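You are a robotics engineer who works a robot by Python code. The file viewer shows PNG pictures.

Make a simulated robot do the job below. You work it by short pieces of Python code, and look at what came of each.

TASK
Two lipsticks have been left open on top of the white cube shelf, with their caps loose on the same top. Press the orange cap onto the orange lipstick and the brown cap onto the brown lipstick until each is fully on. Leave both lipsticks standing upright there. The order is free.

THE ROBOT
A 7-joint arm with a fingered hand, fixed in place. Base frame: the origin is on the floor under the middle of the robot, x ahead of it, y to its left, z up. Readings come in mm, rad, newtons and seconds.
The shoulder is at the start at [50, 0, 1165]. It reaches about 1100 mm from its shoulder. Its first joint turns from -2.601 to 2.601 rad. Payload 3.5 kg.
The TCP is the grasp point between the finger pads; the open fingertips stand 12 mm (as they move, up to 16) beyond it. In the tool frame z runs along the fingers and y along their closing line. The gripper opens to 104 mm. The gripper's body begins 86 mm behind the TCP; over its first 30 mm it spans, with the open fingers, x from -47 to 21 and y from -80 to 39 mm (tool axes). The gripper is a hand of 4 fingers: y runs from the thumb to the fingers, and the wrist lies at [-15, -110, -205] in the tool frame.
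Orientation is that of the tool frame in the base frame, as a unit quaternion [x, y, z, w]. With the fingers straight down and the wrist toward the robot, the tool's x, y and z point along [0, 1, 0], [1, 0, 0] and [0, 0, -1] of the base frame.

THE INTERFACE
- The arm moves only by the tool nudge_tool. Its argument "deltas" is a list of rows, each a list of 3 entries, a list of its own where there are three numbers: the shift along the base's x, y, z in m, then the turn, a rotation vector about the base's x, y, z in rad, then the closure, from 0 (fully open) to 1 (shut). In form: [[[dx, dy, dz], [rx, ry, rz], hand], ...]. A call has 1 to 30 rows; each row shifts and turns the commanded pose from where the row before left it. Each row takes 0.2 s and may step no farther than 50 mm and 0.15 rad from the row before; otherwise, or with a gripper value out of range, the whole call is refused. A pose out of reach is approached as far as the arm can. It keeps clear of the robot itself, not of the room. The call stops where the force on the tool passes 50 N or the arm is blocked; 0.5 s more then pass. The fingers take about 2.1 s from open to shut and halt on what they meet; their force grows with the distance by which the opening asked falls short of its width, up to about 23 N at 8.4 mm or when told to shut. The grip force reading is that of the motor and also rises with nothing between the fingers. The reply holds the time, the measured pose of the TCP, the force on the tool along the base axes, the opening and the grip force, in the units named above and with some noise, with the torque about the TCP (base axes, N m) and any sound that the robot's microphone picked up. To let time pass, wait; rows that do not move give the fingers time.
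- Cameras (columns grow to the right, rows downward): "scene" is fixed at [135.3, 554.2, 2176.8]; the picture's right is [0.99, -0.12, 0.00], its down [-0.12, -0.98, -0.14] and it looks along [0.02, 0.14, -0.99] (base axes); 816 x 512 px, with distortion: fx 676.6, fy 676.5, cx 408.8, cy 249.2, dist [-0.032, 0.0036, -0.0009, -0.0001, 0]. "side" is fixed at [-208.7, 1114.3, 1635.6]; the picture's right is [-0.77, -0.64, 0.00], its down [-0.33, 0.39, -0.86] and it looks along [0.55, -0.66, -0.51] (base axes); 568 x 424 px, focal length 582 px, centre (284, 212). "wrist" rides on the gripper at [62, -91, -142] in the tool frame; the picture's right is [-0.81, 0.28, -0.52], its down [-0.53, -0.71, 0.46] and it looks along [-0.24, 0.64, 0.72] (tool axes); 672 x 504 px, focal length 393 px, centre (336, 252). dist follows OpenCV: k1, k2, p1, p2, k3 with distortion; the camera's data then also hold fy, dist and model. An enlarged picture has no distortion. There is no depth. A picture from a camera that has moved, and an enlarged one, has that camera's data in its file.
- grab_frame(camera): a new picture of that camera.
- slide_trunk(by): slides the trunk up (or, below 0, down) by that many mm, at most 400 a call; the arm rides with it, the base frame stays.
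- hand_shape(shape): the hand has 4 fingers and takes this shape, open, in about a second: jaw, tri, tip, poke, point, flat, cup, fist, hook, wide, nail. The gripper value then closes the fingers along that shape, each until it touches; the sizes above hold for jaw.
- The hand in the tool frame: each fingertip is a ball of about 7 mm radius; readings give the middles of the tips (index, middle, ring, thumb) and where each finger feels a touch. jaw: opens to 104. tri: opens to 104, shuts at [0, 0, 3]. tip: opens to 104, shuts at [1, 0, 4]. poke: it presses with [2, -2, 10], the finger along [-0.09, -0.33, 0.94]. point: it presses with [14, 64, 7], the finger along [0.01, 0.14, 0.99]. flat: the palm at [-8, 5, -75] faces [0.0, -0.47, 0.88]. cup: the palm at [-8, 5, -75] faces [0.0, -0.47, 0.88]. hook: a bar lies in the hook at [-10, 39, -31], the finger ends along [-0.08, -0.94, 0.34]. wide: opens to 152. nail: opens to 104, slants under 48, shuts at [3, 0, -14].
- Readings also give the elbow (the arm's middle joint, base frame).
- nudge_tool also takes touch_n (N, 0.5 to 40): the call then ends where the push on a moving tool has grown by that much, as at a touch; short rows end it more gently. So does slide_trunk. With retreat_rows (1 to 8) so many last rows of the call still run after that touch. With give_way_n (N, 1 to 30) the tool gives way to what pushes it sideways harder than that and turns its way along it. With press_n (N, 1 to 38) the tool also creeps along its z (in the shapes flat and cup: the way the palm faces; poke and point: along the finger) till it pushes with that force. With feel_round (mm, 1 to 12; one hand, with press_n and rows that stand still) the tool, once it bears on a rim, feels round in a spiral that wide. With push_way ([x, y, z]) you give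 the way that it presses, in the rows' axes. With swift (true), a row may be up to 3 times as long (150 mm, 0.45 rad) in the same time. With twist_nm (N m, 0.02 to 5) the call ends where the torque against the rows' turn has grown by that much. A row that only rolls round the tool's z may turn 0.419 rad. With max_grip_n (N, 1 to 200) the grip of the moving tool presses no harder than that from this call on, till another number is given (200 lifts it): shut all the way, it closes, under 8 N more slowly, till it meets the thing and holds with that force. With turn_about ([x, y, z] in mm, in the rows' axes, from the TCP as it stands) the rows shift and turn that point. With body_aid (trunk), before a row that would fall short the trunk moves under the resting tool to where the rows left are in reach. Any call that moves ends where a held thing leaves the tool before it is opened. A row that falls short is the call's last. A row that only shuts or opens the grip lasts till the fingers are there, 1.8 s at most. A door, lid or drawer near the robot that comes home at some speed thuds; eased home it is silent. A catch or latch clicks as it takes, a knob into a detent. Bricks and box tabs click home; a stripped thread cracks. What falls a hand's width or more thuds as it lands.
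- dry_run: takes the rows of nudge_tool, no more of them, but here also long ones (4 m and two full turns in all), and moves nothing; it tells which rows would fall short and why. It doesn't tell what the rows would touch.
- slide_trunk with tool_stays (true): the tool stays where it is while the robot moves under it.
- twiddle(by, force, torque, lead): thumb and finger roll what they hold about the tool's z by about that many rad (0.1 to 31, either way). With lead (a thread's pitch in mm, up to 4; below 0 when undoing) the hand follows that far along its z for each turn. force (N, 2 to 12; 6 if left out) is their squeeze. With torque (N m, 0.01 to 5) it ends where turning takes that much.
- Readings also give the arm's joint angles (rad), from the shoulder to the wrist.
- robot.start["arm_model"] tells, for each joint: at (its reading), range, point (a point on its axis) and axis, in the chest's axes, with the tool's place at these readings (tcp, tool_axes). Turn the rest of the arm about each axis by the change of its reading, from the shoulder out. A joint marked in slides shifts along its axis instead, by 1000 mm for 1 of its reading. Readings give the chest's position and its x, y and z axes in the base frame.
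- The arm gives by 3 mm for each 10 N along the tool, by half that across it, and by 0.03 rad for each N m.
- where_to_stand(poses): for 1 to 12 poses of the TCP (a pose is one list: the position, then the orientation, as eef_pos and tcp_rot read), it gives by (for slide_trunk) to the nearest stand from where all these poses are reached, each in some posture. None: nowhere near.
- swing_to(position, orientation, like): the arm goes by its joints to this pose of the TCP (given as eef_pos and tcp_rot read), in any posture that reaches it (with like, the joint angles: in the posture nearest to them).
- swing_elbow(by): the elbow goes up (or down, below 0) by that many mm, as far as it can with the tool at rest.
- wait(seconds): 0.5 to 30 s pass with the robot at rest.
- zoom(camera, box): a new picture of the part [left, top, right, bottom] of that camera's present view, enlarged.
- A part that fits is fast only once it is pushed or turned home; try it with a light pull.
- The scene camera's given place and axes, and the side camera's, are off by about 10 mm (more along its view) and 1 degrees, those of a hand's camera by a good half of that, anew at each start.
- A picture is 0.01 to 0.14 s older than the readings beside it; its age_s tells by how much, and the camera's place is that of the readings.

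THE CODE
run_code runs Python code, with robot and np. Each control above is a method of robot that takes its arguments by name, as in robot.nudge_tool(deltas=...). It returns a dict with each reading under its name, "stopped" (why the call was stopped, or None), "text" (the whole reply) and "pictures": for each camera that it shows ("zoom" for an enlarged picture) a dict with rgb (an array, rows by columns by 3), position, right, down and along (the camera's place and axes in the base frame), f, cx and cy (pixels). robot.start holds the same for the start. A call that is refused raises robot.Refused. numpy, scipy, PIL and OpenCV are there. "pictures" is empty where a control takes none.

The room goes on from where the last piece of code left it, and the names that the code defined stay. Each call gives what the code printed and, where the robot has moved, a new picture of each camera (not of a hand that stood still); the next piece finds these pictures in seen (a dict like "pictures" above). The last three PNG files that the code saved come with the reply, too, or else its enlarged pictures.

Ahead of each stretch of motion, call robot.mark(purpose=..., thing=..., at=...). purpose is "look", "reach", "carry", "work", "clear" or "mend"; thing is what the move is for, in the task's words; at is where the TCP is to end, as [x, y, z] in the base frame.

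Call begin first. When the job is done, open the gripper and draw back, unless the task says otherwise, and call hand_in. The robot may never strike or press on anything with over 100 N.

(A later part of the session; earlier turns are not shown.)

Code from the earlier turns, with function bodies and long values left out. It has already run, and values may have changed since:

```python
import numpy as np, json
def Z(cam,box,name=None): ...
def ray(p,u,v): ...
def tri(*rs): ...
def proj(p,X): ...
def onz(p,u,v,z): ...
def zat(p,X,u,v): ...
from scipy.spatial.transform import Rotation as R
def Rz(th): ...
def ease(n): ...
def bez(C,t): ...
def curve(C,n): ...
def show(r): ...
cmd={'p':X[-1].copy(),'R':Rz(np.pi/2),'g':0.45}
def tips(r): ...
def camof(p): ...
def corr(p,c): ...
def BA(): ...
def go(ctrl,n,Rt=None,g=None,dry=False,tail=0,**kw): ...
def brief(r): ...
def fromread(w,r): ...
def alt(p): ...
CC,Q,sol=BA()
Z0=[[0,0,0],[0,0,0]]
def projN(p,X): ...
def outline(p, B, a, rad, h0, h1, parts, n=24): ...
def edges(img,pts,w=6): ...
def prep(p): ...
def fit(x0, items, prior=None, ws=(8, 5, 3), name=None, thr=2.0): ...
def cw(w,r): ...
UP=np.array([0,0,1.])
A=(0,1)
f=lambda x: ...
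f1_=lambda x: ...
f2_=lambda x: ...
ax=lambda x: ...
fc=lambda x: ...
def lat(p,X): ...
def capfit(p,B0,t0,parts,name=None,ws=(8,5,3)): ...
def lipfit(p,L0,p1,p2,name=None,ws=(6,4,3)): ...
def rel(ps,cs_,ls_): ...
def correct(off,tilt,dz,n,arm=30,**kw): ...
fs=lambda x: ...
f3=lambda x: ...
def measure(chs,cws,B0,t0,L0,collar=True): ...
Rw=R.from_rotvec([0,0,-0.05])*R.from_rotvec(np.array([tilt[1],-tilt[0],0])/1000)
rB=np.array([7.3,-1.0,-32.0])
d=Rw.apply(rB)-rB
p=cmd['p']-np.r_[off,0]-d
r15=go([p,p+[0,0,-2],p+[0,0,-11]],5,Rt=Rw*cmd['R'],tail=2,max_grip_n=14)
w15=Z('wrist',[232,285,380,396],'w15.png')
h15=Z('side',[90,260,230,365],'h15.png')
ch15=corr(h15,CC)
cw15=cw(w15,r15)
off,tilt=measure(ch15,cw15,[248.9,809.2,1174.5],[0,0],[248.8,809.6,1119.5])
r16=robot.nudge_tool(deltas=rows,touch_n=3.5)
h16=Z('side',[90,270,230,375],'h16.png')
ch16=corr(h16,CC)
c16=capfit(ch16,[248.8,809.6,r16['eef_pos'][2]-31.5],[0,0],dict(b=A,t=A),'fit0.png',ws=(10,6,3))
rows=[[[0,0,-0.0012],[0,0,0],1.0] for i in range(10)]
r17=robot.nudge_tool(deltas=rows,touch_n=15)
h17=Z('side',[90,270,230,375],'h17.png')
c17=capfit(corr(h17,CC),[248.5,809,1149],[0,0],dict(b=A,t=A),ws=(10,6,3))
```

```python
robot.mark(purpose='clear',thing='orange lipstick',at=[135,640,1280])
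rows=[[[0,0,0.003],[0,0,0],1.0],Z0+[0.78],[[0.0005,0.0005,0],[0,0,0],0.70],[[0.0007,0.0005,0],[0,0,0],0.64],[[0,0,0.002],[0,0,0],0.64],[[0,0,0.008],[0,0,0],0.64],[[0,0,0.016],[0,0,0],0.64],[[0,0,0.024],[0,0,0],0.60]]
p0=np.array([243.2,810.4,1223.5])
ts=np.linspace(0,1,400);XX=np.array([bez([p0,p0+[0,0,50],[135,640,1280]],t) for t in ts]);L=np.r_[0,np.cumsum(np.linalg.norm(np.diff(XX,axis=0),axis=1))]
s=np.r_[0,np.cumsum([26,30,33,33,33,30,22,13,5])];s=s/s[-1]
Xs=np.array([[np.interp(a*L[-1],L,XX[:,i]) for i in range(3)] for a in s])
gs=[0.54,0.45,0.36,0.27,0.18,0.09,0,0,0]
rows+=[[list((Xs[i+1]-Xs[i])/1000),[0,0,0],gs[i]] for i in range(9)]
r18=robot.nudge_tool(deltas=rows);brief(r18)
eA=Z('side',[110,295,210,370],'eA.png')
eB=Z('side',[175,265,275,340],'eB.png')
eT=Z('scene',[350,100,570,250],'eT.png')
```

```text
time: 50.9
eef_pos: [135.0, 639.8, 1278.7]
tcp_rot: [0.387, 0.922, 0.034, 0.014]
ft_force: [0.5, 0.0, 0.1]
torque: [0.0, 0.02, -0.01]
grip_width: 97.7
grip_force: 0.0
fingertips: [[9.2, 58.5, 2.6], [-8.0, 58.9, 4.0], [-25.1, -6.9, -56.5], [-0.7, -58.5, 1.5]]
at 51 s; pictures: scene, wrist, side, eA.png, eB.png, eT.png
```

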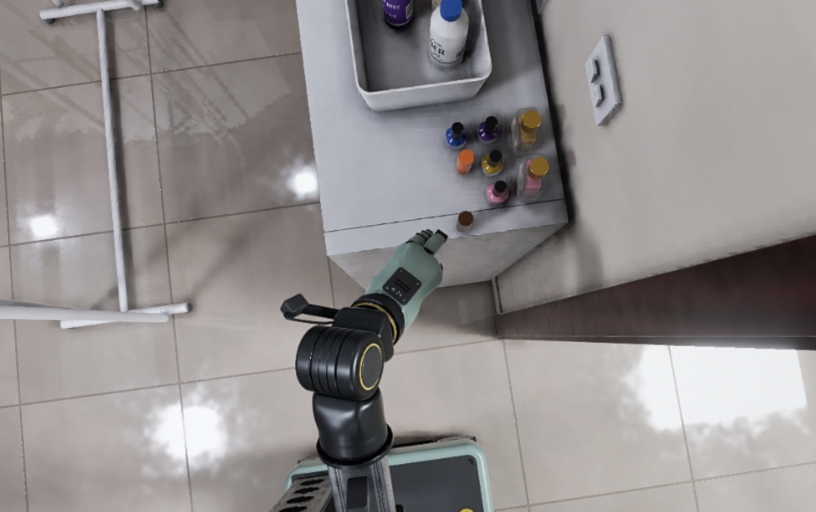

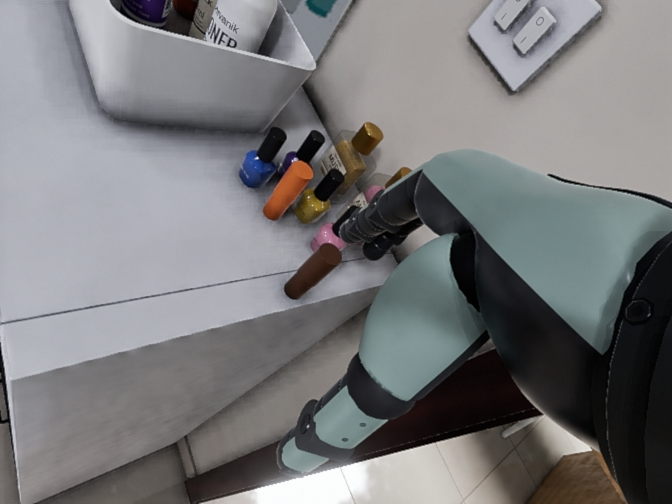

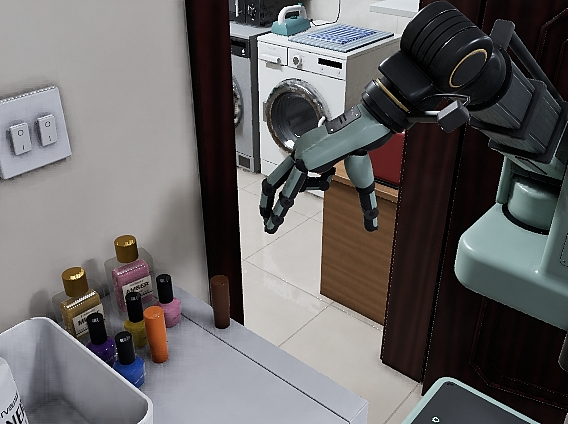

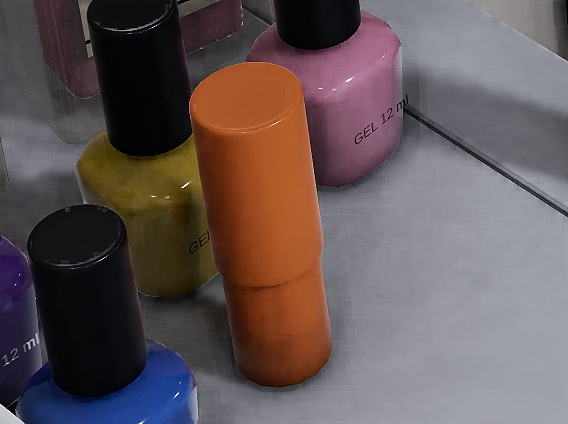

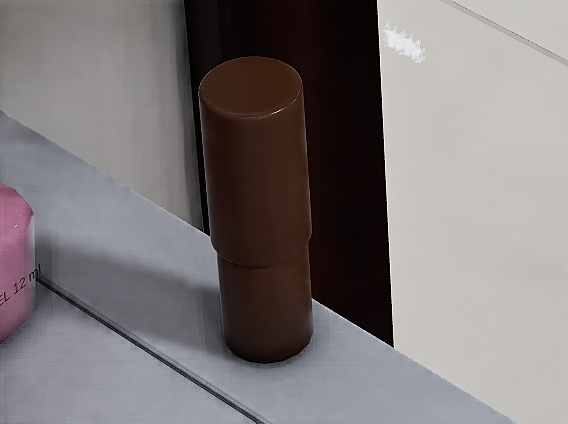

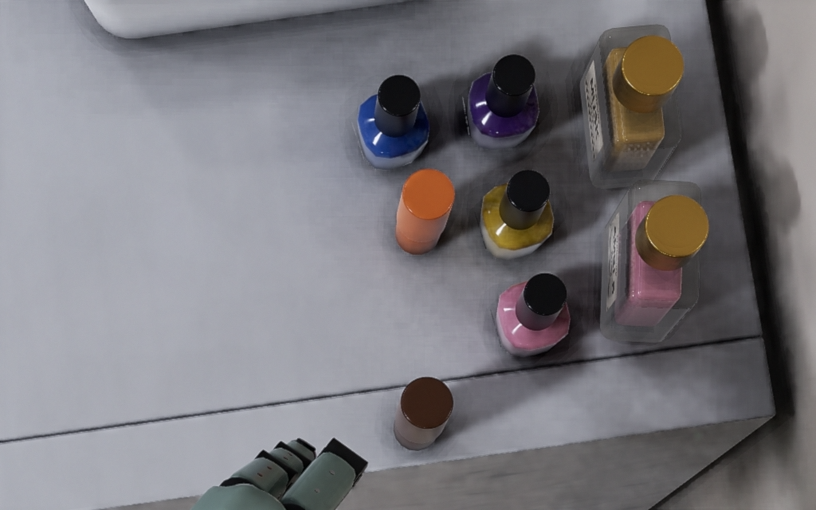

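```python
for nm,p,xy in(('orange',corr(eA,CC),[248.3,809.4]),('brown',corr(eB,CC),[233.5,717.6])):
    g1=lambda x:(np.r_[x[:2],1119.9],UP,10.4,0,27)
    g2=lambda x:(np.r_[x[:2],x[2]],np.array([x[3]/1000,x[4]/1000,1]),11.46,0,41.5)
    d,l=lat(p,xy)
    x=fit(xy+[1150,0,0],[(p,g1,dict(L=A,R=A,b=A)),(p,g2,dict(L=A,R=A,b=A,t=A))],prior=lambda x:np.array([x[3:5]@d/2]),ws=(8,5,3),name=nm+'.png')
    print(nm,x,'rim above base',round(x[2]-1119.9,2))
eW=Z('wrist',[240,150,400,310],'eW.png')
```

```text
rms px 0.7141530929494333
orange [ 247.86  809.82 1149.9     3.74    4.99] rim above base 30.0
rms px 0.8348410489158814
brown [ 233.59  717.07 1149.94    6.2     5.93] rim above base 30.04
at 51 s; pictures: orange.png, brown.png, eW.png
```

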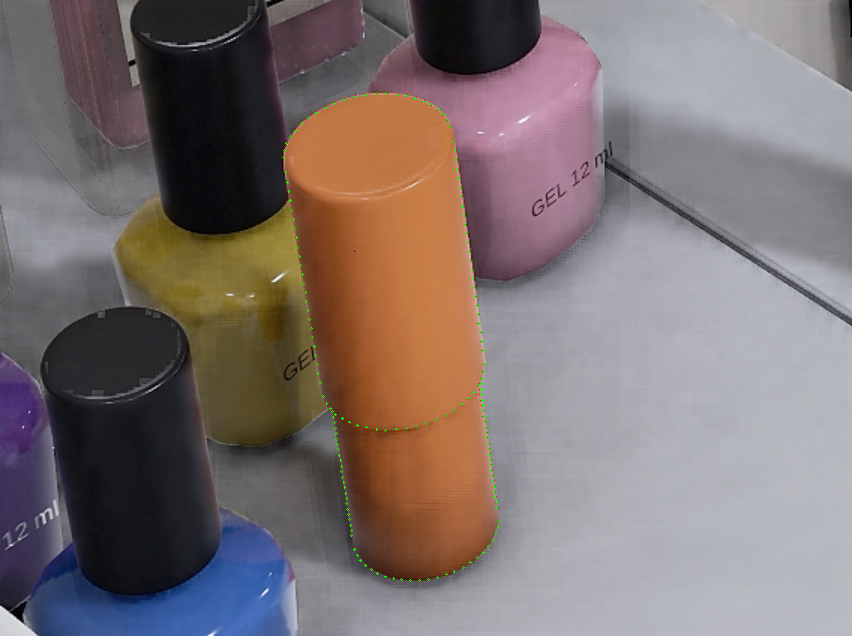

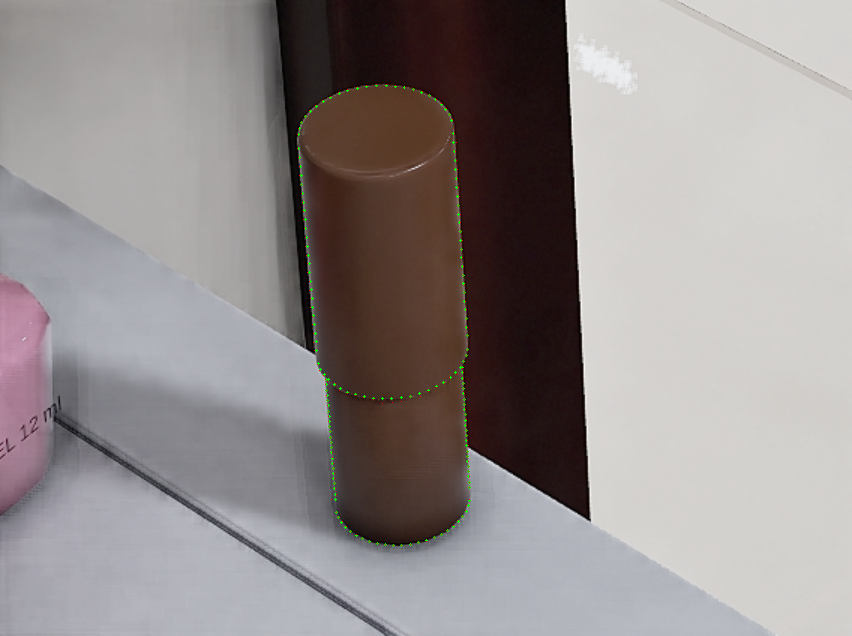

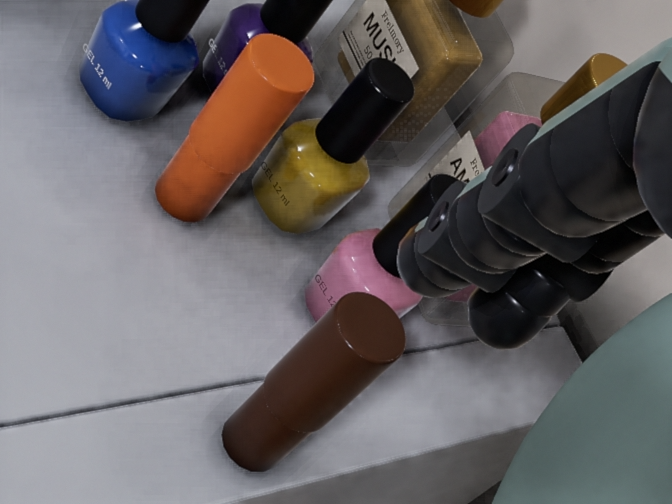

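Request:
hand_in()

```text
Handed in.
```

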